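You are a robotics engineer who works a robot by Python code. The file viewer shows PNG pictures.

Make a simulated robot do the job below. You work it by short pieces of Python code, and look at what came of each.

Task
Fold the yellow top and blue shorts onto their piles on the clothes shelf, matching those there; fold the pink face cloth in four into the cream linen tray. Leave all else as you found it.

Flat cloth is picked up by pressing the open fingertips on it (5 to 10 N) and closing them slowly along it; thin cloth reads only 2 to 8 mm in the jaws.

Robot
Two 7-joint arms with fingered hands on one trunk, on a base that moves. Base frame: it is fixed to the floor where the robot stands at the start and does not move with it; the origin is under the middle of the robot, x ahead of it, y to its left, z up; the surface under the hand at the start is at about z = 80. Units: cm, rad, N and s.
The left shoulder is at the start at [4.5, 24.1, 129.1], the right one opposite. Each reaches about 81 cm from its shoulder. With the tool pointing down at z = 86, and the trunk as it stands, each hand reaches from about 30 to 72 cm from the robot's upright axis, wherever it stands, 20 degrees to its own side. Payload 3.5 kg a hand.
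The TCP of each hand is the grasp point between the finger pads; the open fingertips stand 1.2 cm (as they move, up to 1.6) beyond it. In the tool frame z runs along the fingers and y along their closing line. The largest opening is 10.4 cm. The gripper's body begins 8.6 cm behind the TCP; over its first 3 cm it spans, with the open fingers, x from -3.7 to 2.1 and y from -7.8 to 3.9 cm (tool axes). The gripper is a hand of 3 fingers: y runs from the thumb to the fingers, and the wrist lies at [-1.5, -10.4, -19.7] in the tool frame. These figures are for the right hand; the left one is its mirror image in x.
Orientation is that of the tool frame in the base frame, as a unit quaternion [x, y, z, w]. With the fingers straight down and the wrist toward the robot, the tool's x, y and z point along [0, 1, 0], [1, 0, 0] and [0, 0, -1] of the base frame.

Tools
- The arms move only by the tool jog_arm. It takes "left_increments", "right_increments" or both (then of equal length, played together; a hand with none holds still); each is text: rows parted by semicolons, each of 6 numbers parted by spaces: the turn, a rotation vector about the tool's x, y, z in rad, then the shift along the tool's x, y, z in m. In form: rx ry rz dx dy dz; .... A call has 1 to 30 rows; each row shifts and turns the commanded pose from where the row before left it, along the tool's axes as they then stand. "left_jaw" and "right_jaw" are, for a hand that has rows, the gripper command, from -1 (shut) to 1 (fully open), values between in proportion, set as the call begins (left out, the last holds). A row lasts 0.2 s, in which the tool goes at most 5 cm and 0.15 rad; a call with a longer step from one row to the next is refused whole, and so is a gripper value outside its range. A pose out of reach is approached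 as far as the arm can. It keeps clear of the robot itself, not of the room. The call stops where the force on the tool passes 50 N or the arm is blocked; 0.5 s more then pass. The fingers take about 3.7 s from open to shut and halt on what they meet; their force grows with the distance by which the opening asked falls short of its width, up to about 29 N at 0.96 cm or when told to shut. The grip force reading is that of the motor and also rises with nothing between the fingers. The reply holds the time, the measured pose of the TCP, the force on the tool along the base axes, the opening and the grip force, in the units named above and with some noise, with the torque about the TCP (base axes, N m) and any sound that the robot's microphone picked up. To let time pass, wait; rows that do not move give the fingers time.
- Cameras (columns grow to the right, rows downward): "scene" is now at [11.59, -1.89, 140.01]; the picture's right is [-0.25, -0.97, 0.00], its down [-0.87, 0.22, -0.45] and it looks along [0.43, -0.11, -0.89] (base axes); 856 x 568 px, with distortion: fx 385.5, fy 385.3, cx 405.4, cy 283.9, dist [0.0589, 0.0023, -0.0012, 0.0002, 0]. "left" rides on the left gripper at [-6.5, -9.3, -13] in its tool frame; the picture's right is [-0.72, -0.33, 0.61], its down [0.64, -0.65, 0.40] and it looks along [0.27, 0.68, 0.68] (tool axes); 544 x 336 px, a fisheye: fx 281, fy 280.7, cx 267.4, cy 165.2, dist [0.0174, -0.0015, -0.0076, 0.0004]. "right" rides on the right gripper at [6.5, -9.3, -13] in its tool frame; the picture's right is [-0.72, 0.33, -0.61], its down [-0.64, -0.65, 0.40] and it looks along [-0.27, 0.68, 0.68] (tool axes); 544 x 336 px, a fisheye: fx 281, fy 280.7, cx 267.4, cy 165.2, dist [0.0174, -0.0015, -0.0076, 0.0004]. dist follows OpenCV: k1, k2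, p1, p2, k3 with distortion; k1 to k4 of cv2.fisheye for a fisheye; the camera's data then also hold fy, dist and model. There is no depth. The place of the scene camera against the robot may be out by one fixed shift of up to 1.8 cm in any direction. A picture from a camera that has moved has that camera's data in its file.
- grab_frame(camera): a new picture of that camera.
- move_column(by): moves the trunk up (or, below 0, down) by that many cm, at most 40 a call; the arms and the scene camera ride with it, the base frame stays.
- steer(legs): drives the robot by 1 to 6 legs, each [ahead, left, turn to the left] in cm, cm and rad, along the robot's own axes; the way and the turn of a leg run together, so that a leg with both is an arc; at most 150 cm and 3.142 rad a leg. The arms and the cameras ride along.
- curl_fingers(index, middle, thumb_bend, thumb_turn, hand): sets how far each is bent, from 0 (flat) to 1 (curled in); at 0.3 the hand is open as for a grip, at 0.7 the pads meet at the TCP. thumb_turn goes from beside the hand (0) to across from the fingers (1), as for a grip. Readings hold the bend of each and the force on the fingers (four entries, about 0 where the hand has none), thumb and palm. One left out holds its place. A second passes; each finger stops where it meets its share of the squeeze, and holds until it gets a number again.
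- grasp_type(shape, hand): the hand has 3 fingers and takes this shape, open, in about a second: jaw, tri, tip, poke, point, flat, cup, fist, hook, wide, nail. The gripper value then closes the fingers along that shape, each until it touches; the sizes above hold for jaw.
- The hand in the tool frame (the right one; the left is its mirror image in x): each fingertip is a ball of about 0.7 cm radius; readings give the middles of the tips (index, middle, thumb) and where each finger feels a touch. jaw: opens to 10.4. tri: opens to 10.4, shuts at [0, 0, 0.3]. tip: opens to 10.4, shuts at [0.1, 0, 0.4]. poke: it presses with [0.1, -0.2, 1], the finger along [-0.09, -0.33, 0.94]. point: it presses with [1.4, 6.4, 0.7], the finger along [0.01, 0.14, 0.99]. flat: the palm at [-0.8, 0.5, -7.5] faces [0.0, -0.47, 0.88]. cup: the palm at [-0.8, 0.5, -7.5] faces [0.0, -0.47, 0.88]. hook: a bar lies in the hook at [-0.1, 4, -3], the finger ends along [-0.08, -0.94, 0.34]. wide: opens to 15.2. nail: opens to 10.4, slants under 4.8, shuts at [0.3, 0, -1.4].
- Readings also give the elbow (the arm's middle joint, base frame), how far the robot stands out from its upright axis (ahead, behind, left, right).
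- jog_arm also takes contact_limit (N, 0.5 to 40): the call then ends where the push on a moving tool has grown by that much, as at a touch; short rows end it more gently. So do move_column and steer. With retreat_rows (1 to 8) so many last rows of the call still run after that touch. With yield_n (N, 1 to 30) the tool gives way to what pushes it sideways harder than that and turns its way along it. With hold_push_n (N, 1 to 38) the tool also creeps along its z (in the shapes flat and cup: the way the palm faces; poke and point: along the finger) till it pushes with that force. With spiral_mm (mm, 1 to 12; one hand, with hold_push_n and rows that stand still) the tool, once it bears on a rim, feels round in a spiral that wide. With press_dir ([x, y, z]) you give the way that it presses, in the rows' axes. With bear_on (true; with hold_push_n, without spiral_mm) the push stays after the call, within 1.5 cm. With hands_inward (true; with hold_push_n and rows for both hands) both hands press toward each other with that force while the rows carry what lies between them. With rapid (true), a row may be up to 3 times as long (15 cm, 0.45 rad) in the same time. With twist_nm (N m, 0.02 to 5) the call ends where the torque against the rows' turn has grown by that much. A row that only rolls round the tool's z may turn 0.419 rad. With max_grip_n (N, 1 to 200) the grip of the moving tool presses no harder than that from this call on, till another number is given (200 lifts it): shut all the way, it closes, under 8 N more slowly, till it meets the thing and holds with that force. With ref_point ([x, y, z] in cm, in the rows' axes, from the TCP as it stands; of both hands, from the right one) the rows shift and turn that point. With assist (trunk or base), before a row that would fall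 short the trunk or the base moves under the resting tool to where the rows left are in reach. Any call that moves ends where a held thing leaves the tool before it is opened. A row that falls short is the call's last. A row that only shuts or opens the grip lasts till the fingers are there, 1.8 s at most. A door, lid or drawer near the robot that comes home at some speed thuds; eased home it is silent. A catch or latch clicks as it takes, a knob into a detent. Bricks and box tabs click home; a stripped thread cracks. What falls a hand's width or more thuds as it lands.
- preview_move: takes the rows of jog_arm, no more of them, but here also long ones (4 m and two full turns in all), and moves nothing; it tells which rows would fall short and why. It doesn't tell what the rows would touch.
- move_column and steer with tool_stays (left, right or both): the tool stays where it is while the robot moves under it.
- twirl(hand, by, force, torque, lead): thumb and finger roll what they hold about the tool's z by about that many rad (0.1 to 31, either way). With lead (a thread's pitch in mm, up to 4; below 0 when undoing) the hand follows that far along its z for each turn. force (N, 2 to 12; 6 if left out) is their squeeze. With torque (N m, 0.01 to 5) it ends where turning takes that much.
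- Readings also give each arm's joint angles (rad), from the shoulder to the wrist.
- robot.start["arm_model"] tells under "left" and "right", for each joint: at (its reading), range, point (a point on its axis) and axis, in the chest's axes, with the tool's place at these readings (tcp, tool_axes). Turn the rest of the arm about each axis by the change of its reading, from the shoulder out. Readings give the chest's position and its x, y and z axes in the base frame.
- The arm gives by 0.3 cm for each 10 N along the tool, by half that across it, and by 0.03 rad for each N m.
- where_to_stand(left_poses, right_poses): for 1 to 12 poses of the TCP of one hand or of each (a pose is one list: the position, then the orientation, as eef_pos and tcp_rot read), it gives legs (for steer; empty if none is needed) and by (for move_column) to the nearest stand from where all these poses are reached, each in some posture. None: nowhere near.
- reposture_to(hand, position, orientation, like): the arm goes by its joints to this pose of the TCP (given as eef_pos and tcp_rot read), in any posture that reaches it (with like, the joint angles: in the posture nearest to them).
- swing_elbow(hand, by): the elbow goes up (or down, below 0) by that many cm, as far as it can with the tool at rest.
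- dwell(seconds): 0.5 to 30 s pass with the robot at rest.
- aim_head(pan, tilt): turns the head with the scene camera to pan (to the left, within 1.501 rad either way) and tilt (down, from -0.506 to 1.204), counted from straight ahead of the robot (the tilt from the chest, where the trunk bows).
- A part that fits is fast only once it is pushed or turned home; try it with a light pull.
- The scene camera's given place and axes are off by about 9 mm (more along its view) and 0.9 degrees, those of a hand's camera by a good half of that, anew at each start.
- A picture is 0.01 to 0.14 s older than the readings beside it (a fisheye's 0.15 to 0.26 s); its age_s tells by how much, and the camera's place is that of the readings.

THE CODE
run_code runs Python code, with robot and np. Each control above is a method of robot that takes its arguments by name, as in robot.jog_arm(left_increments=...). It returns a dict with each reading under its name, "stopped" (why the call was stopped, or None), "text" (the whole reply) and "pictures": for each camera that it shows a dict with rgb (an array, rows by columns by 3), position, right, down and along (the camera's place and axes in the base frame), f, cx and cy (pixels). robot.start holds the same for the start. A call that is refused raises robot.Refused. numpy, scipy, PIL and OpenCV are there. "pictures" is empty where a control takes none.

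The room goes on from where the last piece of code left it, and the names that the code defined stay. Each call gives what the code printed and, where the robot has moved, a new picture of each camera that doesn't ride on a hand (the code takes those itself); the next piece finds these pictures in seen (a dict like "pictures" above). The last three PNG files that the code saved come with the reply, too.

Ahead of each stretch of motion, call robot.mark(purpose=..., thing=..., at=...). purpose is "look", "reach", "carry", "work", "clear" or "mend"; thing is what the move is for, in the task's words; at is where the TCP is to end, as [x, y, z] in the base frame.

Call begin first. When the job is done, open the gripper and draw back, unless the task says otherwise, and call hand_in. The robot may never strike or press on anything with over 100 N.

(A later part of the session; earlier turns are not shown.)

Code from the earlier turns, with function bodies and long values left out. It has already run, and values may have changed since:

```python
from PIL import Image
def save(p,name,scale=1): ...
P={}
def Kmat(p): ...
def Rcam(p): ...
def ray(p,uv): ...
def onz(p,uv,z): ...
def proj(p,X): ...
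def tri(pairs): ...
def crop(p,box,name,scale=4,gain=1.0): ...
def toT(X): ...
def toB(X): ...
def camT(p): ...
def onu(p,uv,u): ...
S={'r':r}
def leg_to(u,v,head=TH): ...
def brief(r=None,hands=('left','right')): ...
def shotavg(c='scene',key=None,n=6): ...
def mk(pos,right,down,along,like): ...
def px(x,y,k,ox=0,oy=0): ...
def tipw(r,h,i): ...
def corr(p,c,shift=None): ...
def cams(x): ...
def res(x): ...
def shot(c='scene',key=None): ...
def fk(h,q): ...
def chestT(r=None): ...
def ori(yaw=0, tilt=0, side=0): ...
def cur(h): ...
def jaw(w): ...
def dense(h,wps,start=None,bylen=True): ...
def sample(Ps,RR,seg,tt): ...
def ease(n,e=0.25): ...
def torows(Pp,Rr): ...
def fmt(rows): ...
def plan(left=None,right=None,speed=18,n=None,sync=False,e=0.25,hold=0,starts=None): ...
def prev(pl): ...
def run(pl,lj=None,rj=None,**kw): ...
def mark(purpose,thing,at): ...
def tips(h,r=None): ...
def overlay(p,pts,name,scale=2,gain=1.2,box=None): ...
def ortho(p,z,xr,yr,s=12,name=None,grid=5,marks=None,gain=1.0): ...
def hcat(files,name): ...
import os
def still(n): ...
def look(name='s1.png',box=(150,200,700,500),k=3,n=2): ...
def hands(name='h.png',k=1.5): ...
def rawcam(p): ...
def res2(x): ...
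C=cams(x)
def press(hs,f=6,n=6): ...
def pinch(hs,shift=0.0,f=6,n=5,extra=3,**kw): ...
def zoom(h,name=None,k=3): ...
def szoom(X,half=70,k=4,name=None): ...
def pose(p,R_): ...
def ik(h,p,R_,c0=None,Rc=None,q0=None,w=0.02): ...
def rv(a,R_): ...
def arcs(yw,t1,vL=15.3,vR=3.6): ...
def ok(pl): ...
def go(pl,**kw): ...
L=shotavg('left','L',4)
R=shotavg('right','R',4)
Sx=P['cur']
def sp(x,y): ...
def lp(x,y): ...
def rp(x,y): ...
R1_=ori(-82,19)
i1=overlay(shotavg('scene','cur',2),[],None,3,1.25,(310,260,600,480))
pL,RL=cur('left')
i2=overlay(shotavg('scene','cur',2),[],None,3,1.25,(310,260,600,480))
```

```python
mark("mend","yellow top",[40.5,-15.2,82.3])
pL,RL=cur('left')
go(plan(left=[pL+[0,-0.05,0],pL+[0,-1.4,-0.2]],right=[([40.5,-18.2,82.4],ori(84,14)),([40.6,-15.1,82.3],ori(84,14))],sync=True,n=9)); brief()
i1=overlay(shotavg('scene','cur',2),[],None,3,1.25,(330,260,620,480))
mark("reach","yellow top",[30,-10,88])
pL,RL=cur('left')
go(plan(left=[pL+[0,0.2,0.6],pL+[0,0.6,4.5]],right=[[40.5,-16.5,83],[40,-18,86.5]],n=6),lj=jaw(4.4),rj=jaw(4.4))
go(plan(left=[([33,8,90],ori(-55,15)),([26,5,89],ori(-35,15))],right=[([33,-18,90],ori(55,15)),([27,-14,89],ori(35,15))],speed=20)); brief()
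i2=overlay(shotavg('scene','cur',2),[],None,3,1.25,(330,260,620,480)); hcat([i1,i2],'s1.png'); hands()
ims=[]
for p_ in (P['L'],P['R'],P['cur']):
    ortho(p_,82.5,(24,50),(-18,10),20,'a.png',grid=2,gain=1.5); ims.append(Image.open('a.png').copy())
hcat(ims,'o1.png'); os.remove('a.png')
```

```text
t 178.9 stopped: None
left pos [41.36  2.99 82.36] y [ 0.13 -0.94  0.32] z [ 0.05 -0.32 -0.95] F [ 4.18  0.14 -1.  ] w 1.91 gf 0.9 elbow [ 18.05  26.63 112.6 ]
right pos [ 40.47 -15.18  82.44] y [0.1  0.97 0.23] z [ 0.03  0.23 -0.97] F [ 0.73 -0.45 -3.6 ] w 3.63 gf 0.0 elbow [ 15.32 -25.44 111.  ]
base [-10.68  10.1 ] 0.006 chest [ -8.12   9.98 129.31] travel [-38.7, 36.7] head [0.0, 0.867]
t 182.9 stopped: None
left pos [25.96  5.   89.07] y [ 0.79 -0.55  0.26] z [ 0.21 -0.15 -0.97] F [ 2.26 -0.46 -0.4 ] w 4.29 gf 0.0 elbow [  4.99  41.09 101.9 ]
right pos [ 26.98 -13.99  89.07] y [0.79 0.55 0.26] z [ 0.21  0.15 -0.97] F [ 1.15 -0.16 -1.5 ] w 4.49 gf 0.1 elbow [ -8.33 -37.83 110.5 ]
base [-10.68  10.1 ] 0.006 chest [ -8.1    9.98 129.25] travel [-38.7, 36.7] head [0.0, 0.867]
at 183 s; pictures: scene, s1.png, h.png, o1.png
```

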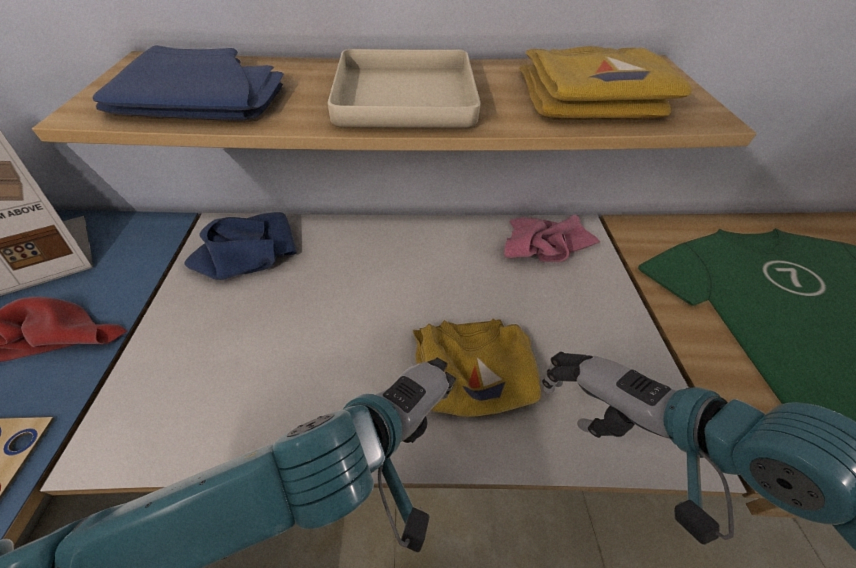

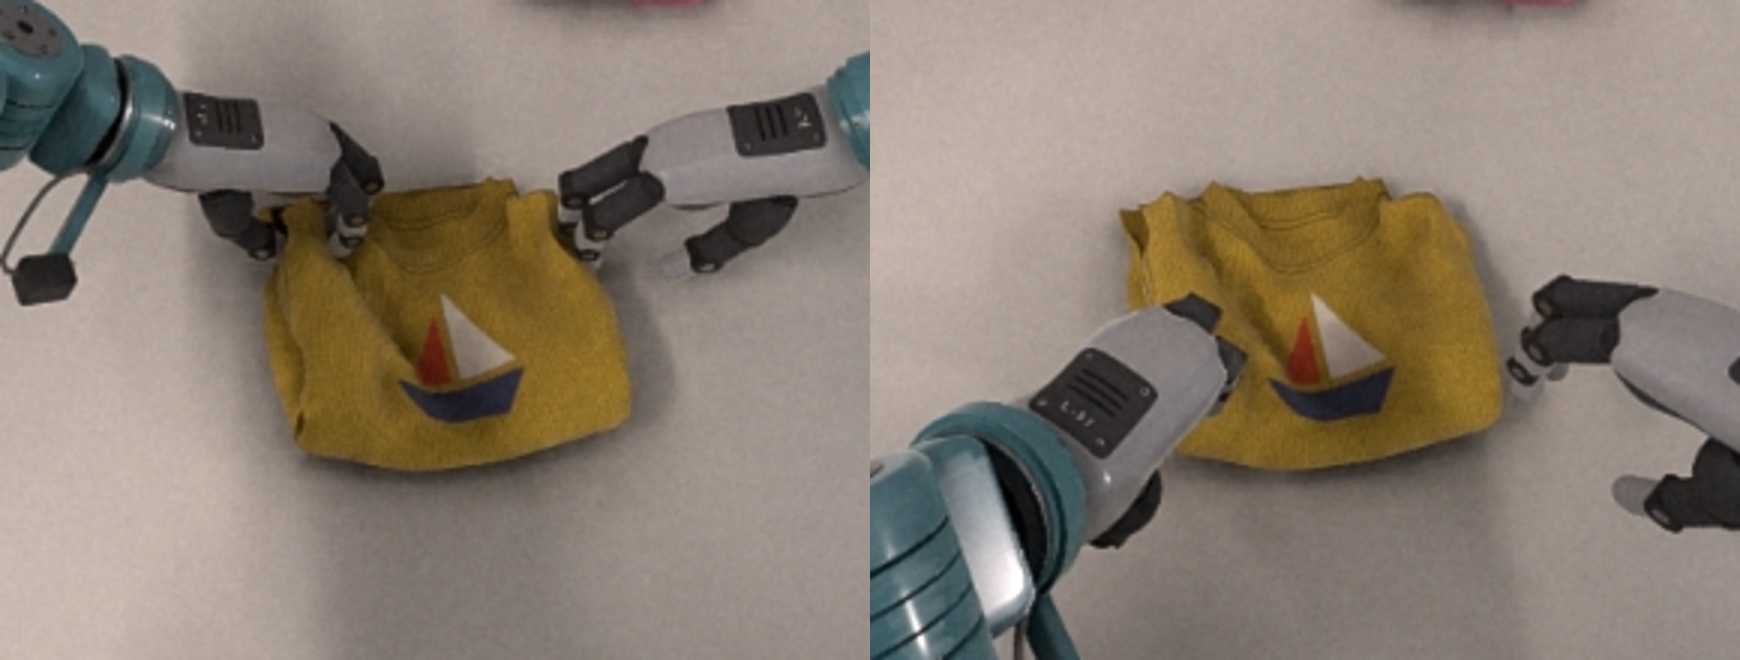

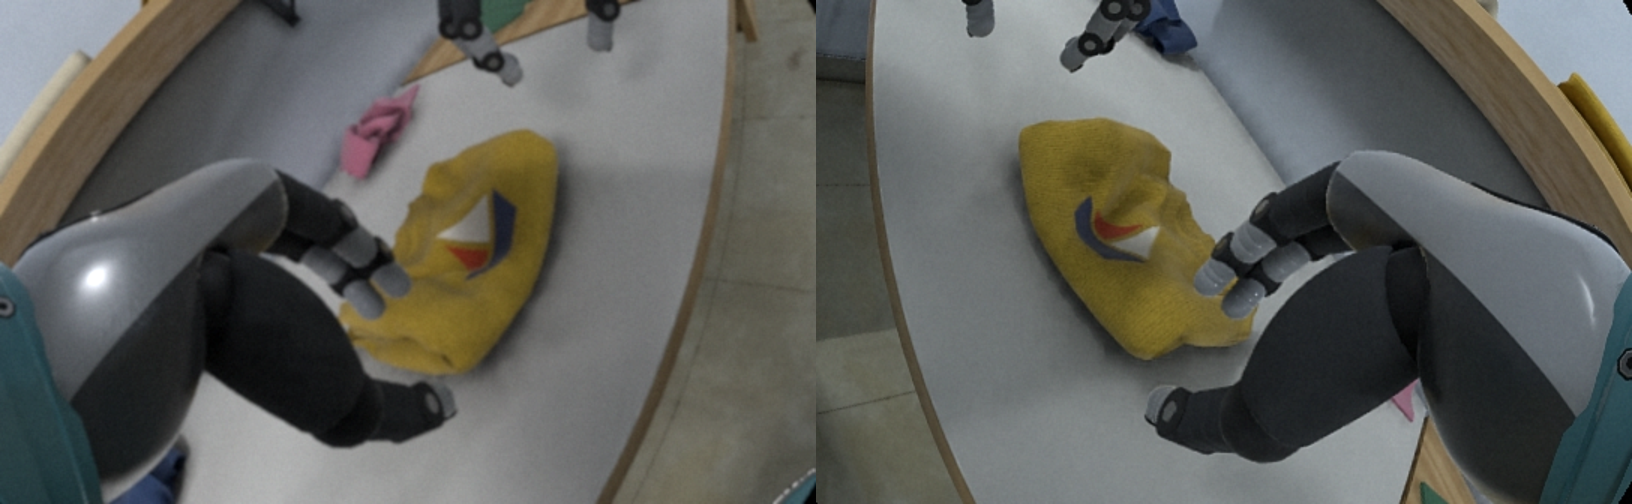

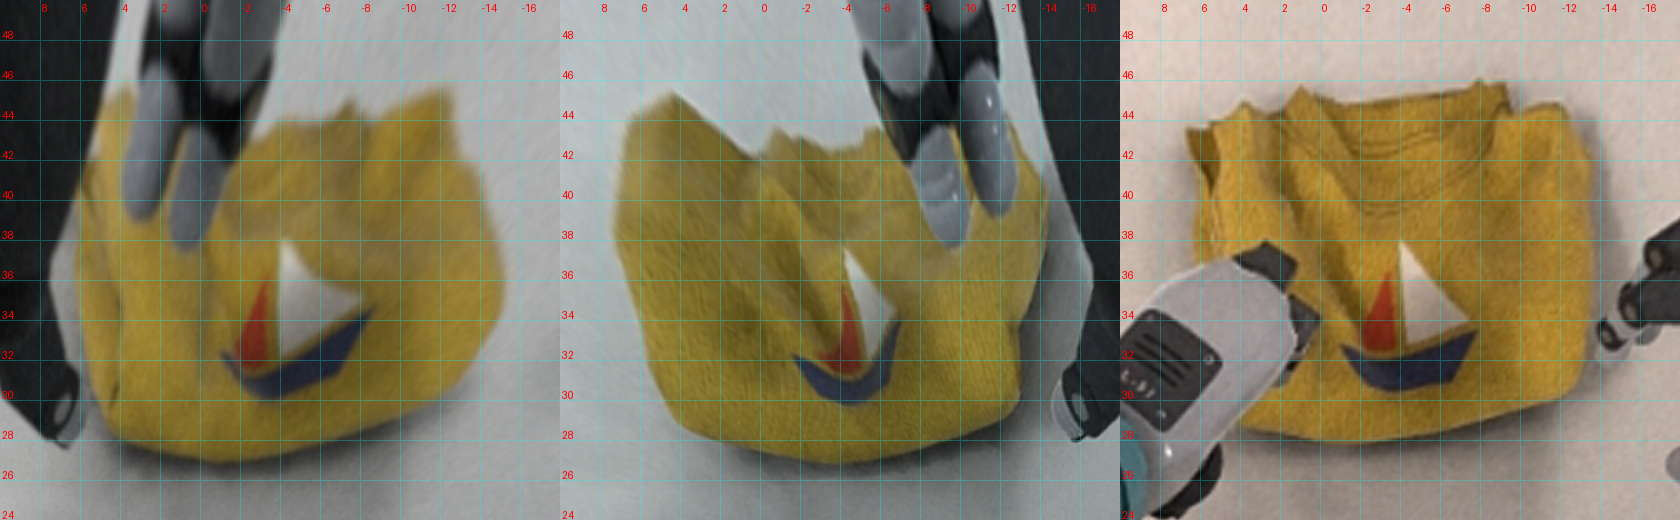

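```python
mark("reach","yellow top",[31.6,-9.8,81.8])
OL=ori(-17,38);OR=ori(25,38)
wl=[([26.5,2.8,86.3],ori(-22,32)),([28.8,2.3,83.45],OL)]
wr=[([27.5,-11.5,86.6],ori(28,32)),([29.8,-10.6,83.55],OR)]
pl=plan(left=wl,right=wr,sync=True,speed=12,hold=1)
go(pl,lj=jaw(6.0),rj=jaw(6.0)); brief(); print(tips('left'),tips('right'))
look(box=(310,280,620,520),k=4); hands()
```

```text
t 185.1 stopped: None
left pos [28.81  2.2  83.48] y [ 0.75 -0.23  0.61] z [ 0.59 -0.18 -0.79] F [ 0.76 -0.    0.9 ] w 5.81 gf 0.1 elbow [-2.5 33.9 99. ]
right pos [ 29.85 -10.6   83.5 ] y [0.71 0.34 0.62] z [ 0.56  0.26 -0.79] F [ 0.62 -0.17 -0.8 ] w 5.81 gf 0.0 elbow [-11.4  -30.55 104.2 ]
base [-10.68  10.1 ] 0.006 chest [ -8.11   9.99 129.25] travel [-38.7, 36.7] head [0.0, 0.867]
[[31.63  0.63 85.44]
 [32.09  2.34 85.43]
 [26.2   3.04 81.02]] [[ 32.48  -8.72  85.4 ]
 [ 33.13 -10.24  85.48]
 [ 27.31 -11.75  80.86]]
at 185 s; pictures: scene, s1.png, h.png
```

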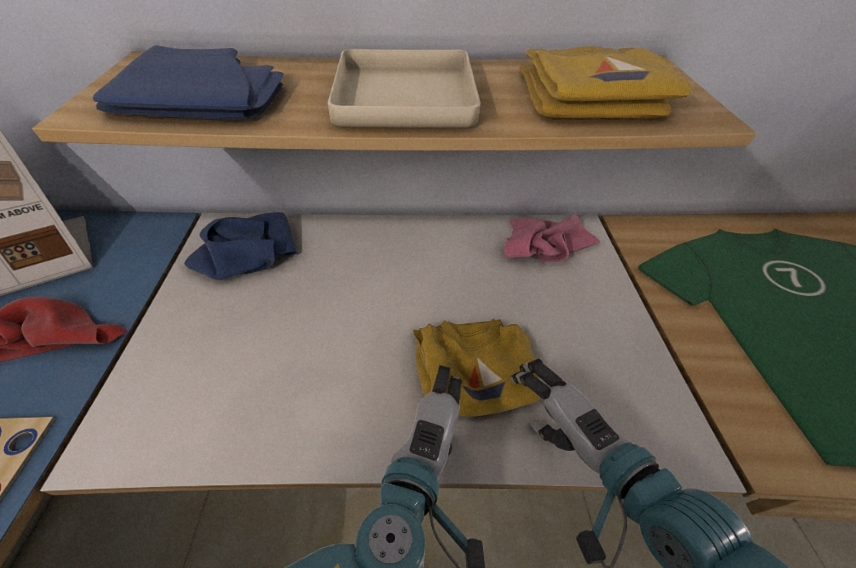

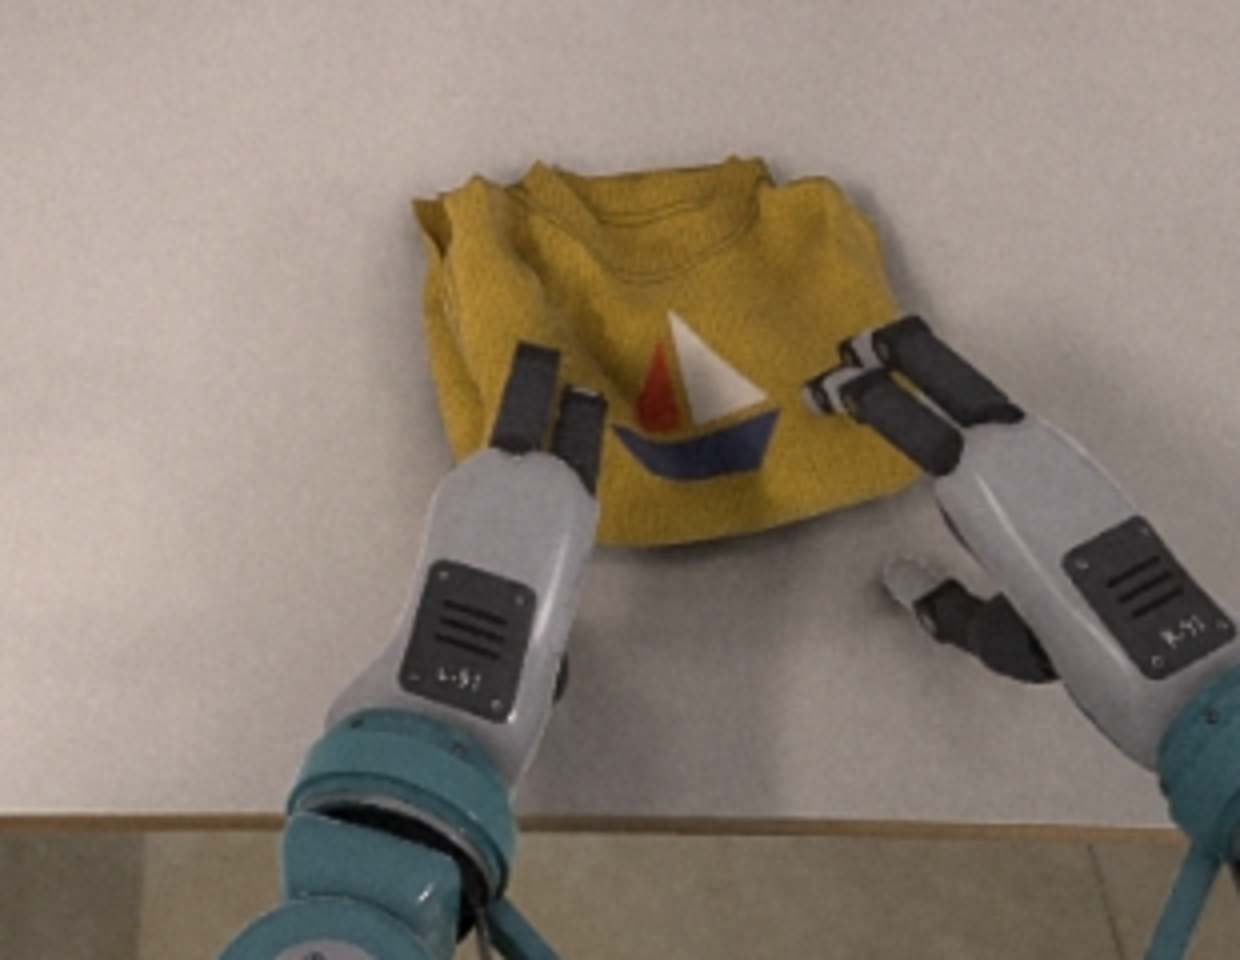

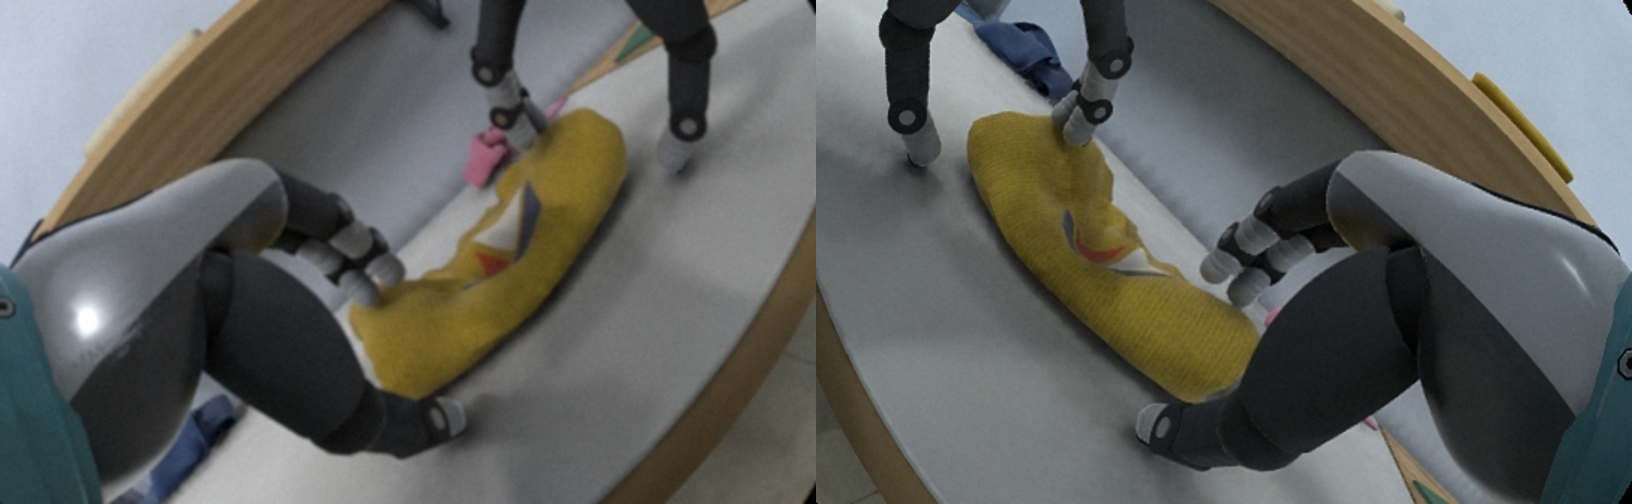

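```python
pL,RL=cur('left');pR,RR_=cur('right')
go(plan(left=[[31.0,1.6,81.75]],right=[[31.9,-9.7,81.8]],n=11,e=0,hold=3),lj=-1,rj=-1,max_grip_n=15); brief(); print(S['r']['left_fingertips'],S['r']['right_fingertips'])
hands('h0.png')
mark("carry","yellow top",[57.2,-25.3,121])
wl=[([31.8,1.8,85],OL),([34.5,2.0,91],ori(-19,36)),([38,2.0,95],ori(-20,35))]
wr=[([32.5,-9.8,85],OR),([34.8,-9.9,91],ori(22,36)),([38,-9.9,95],ori(20,35))]
go(plan(left=wl,right=wr,sync=True,speed=9)); brief()
look(box=(310,220,620,480),k=4); hands()
```

```text
t 188.4 stopped: None
left pos [30.93  1.5  82.07] y [ 0.75 -0.23  0.62] z [ 0.59 -0.19 -0.78] F [-0.46 -0.96  7.2 ] w 0.0 gf 14.5 elbow [-0.84 32.54 99.3 ]
right pos [31.84 -9.63 82.1 ] y [0.71 0.34 0.62] z [ 0.56  0.26 -0.78] F [-0.79 -0.44  6.5 ] w 0.55 gf 15.3 elbow [ -9.1  -29.58 103.2 ]
base [-10.68  10.1 ] 0.006 chest [ -8.23   9.99 129.25] travel [-38.7, 36.7] head [0.0, 0.867]
[[-1.08, 0.17, 0.4], [1.09, 0.9, 0.5], [0.12, -1.43, 0.37]] [[0.47, 0.72, 0.35], [-0.98, 1.05, 0.36], [0.01, -1.37, 0.28]]
t 191.4 stopped: None
left pos [38.09  2.04 94.61] y [ 0.77 -0.29  0.57] z [ 0.53 -0.19 -0.82] F [ 1.64 -1.05 -0.6 ] w 0.0 gf 14.4 elbow [  5.84  33.95 101.3 ]
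right pos [38.12 -9.93 94.68] y [0.77 0.28 0.57] z [ 0.54  0.2  -0.82] F [ 0.73  0.85 -0.5 ] w 0.51 gf 15.1 elbow [ -6.73 -25.43 100.99]
base [-10.69  10.1 ] 0.006 chest [ -8.11   9.98 129.25] travel [-38.7, 36.7] head [0.0, 0.867]
at 192 s; pictures: scene, h0.png, s1.png, h.png
```

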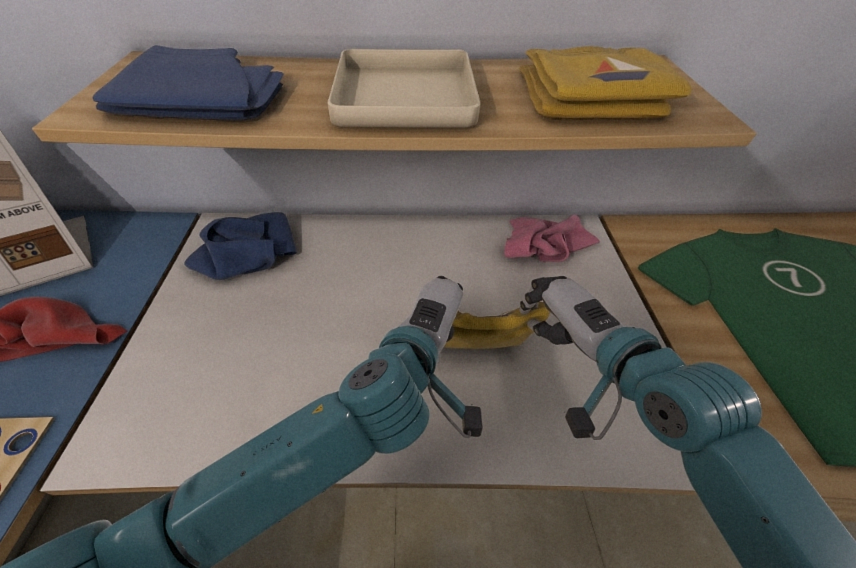

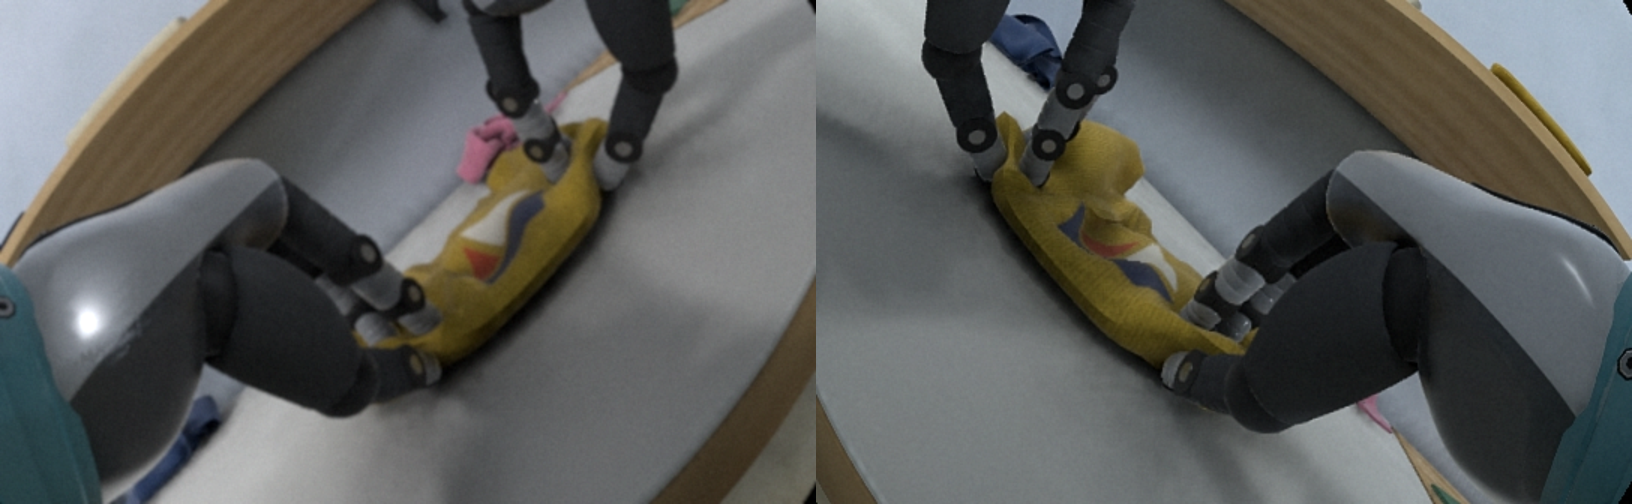

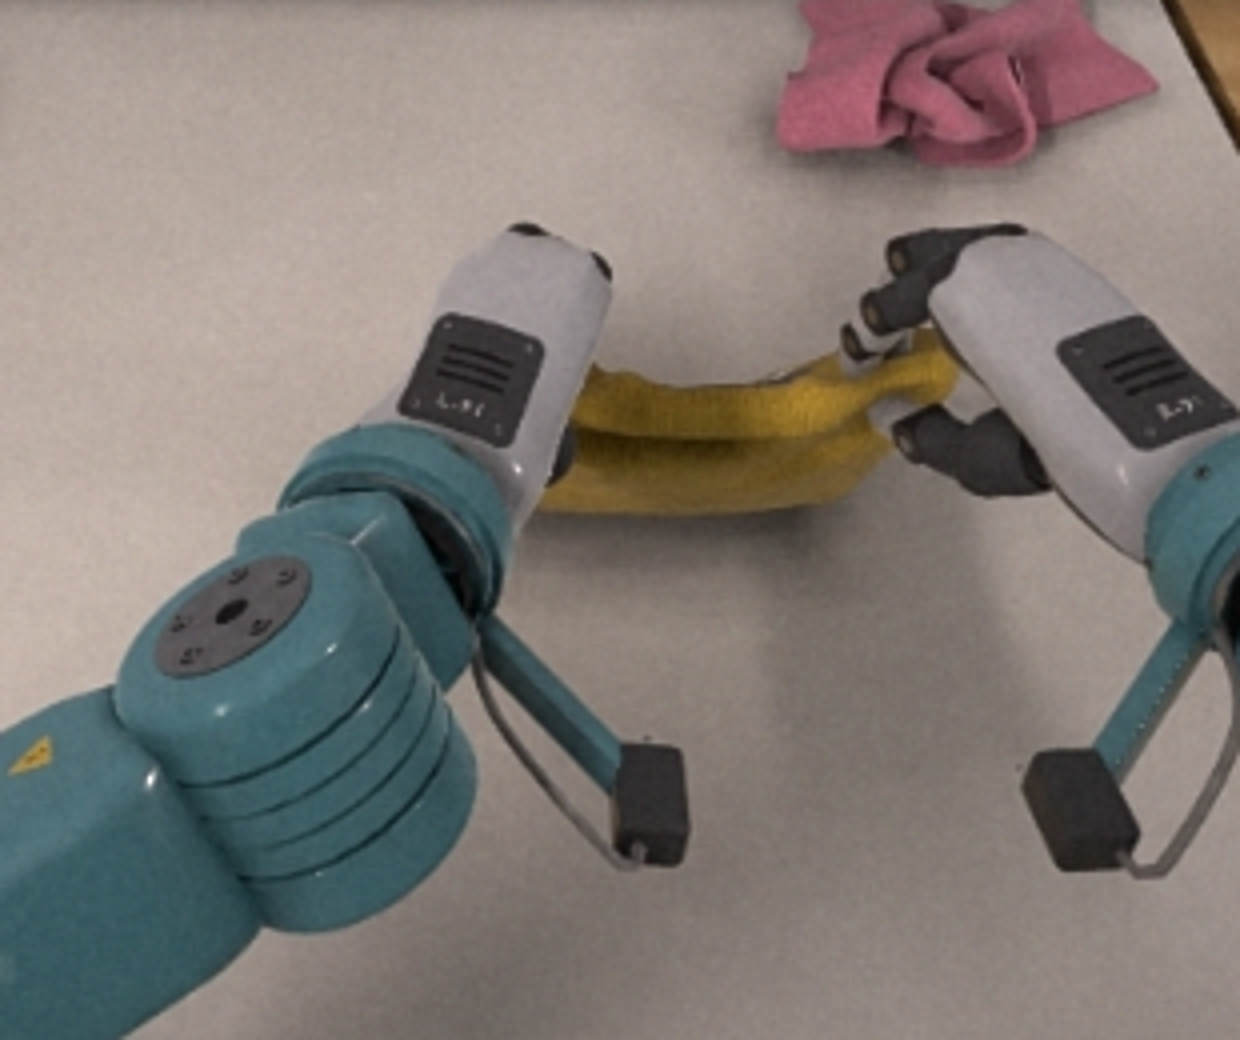

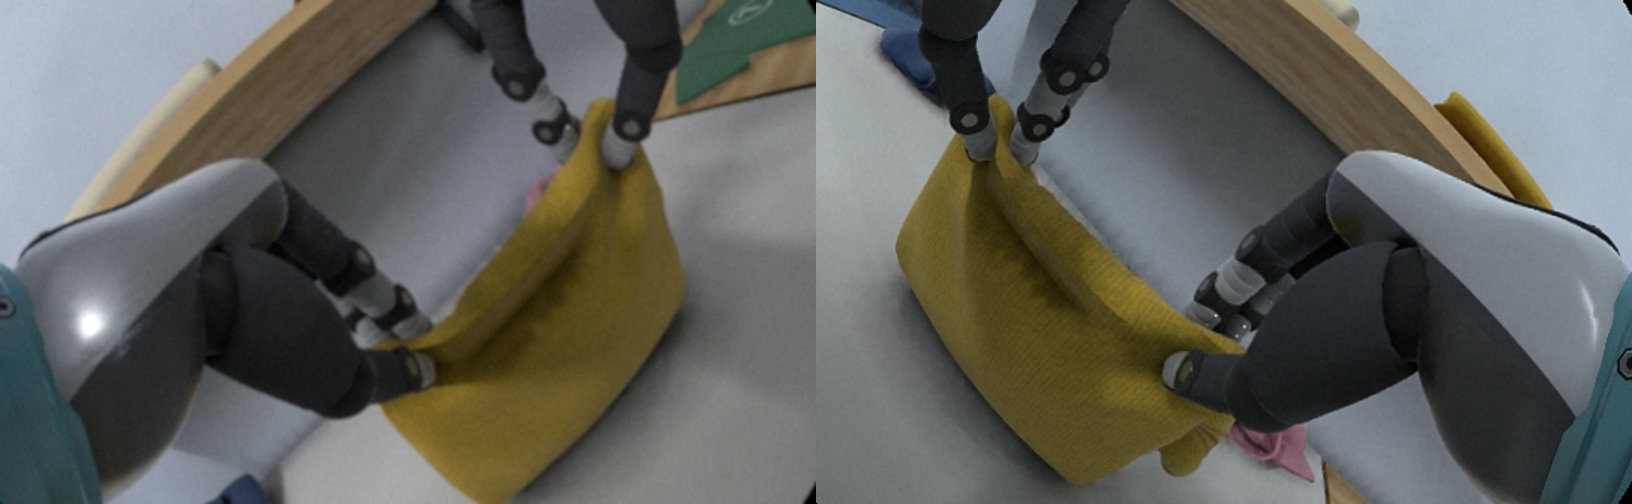

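```python
S['r']=robot.move_column(by=21); brief()
hands('h0.png')
pL,RL=cur('left');pR,RR_=cur('right')
wl=[([pL[0]+1,6,128],ori(-20,38)),([pL[0]+4,13.5,141],ori(-20,42))]
wr=[([pL[0]+1,6-11.9,128],ori(20,38)),([pL[0]+4,13.5-11.9,141],ori(20,42))]
pl=plan(left=wl,right=wr,sync=True,speed=13); print(ok(pl))
p=shotavg('scene','cur',2); save(p,'s1.png',2)
```

```text
t 195.6 stopped: None
left pos [ 38.18   2.11 115.57] y [ 0.77 -0.29  0.57] z [ 0.53 -0.19 -0.82] F [ 0.85 -0.73 -0.3 ] w 0.0 gf 15.2 elbow [  5.34  33.85 123.3 ]
right pos [ 38.14  -9.87 115.54] y [0.77 0.28 0.57] z [ 0.54  0.2  -0.82] F [ 1.25 -0.12 -0.9 ] w 0.51 gf 14.9 elbow [ -6.15 -27.57 123.3 ]
base [-10.68  10.1 ] 0.006 chest [-10.35   9.98 150.34] travel [-59.7, 15.7] head [0.0, 0.867]
True
at 197 s; pictures: scene, h0.png, s1.png
```

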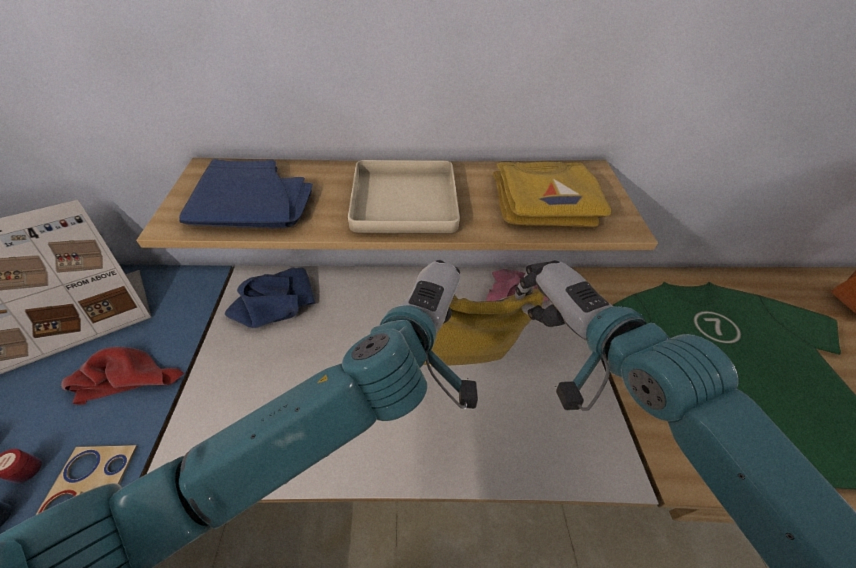

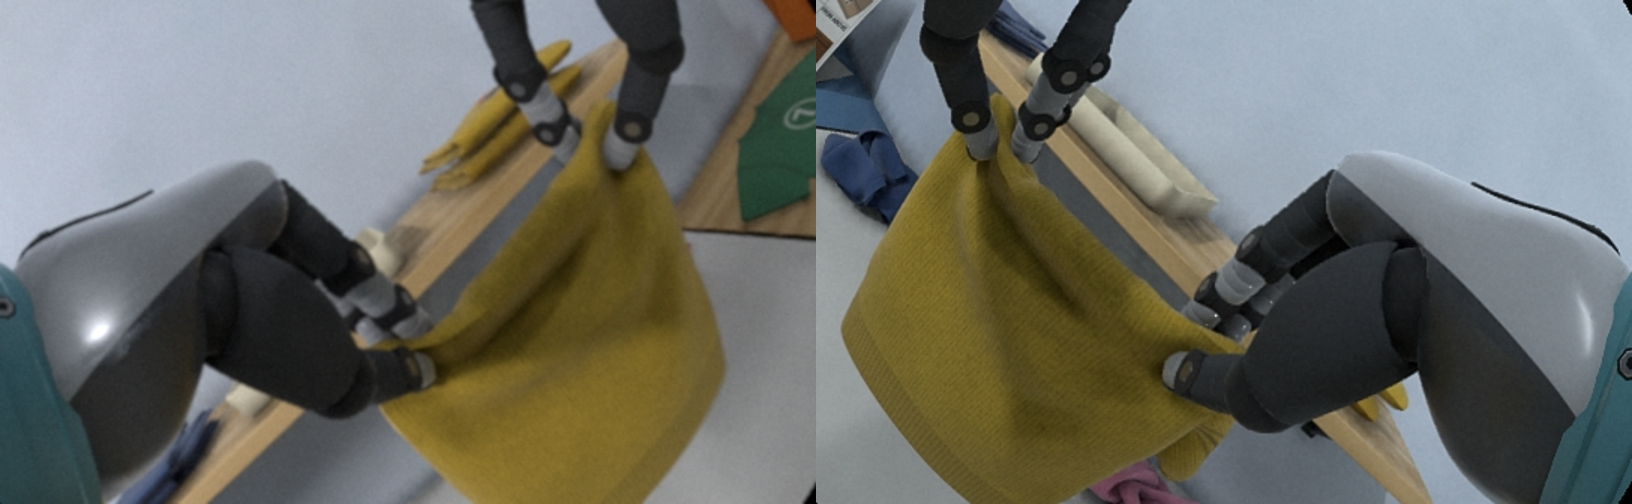

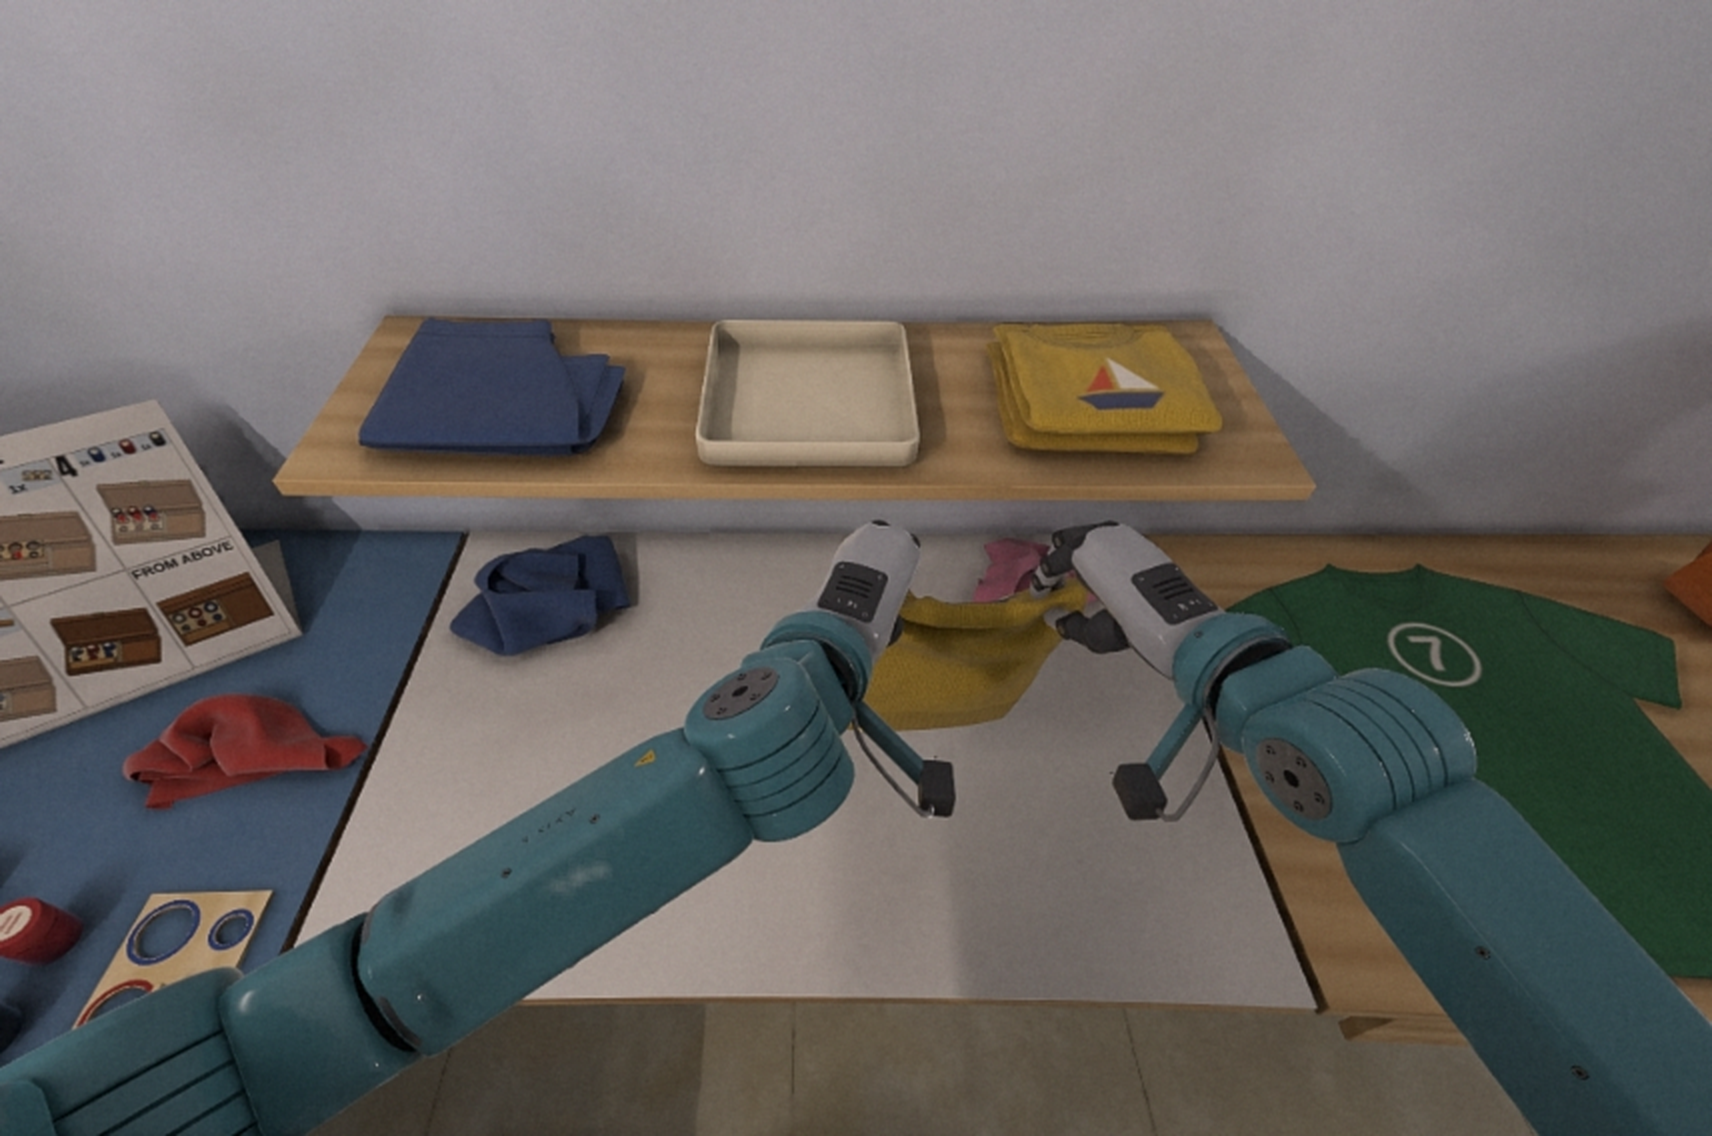

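```python
hi=shotavg('scene','hi',8); L=shotavg('left','L',2);R=shotavg('right','R',2)
print('leg foot',onz(hi,[px(1345,1035,2),px(1400,1040,2)],0))
print('sail',tri([(hi,px(1108,357,2)),(C['b'],px(475,160,6,450,240)),(C['c'],px(1215,99,2))]))
print('hull',tri([(hi,px(1078,397,2)),(C['b'],px(413,261,6,450,240)),(C['c'],px(1187,137,2))]))
print('hem band L',tri([(R,px(841-816,328,1.5)),(hi,px(850,722,2))]))
print('hem band R',tri([(L,px(724,365,1.5)),(hi,px(1005,716,2))]))
ortho(hi,118.3,(50,80),(-35,-3),26,'a.png',grid=2,gain=1.4); i1=Image.open('a.png').copy()
ortho(hi,116.3,(50,80),(22,54),26,'a.png',grid=2,gain=1.8); i2=Image.open('a.png').copy()
hcat([i2,i1],'o1.png'); os.remove('a.png')
ortho(hi,117.3,(50,80),(-6,24),24,'o2.png',grid=2,gain=1.1)
```

```text
leg foot [[ 32.81 -86.69   0.  ]
 [ 32.4  -95.67   0.  ]]
sail (array([ 64.45, -19.7 , 119.01]), [0.1, 0.06, 0.16])
hull (array([ 58.61, -15.76, 118.74]), [0.04, 0.12, 0.08])
hem band L (array([36.47,  4.55, 99.52]), [0.24, 0.24])
hem band R (array([38.44, -9.91, 97.91]), [0.1, 0.1])
at 197 s; pictures: o1.png, o2.png
```

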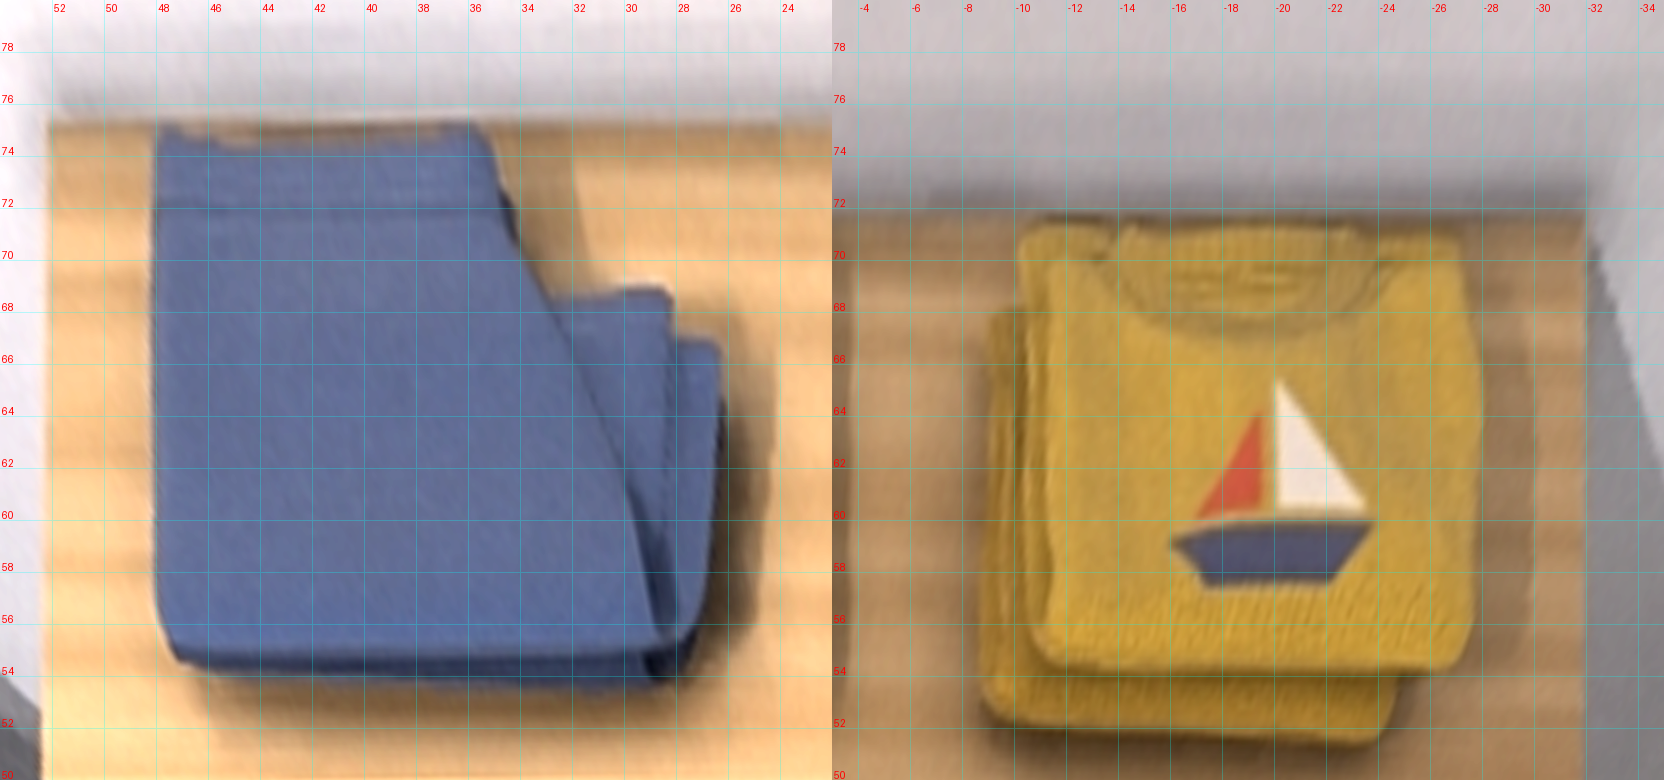

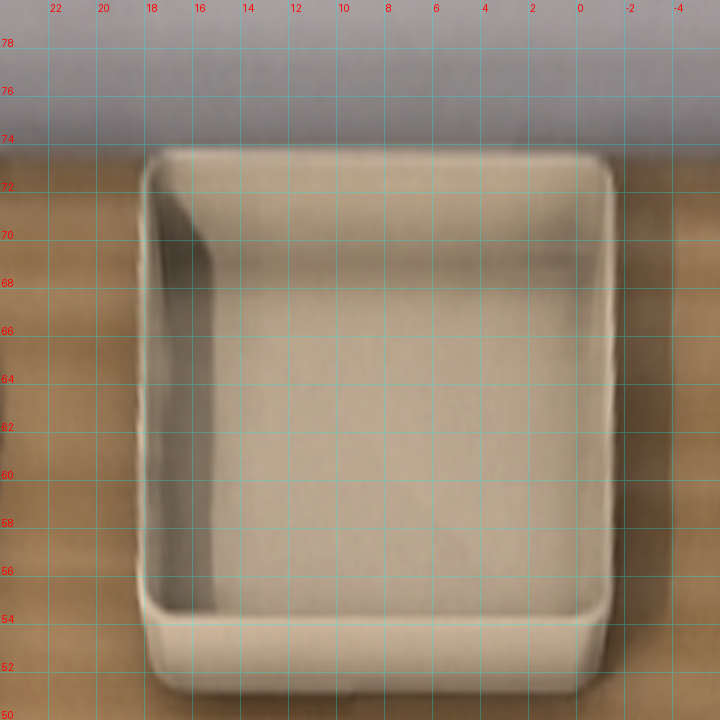

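```python
mark("carry","yellow top",[56.6,-25.2,121])
go(pl); 
S['r']=robot.steer(legs=[leg_to(-2.0,-17.0)]); brief()
p=shotavg('scene','cur',2); save(p,'s1.png',2); hands()
```

```text
t 202.6 stopped: None
left pos [ 50.58 -13.75 141.  ] y [ 0.7  -0.25  0.67] z [ 0.63 -0.23 -0.74] F [ 1.2  -0.79  0.  ] w 0.0 gf 15.1 elbow [ 22.3   14.53 131.  ]
right pos [ 50.66 -25.63 141.05] y [0.7  0.25 0.67] z [ 0.63  0.22 -0.75] F [ 0.83  0.35 -1.3 ] w 0.51 gf 14.9 elbow [ 18.85 -46.64 127.2 ]
base [ -2.1 -17.1] -0.003 chest [ -1.89 -16.99 150.34] travel [-59.7, 15.7] head [0.0, 0.867]
at 205 s; pictures: scene, s1.png, h.png
```

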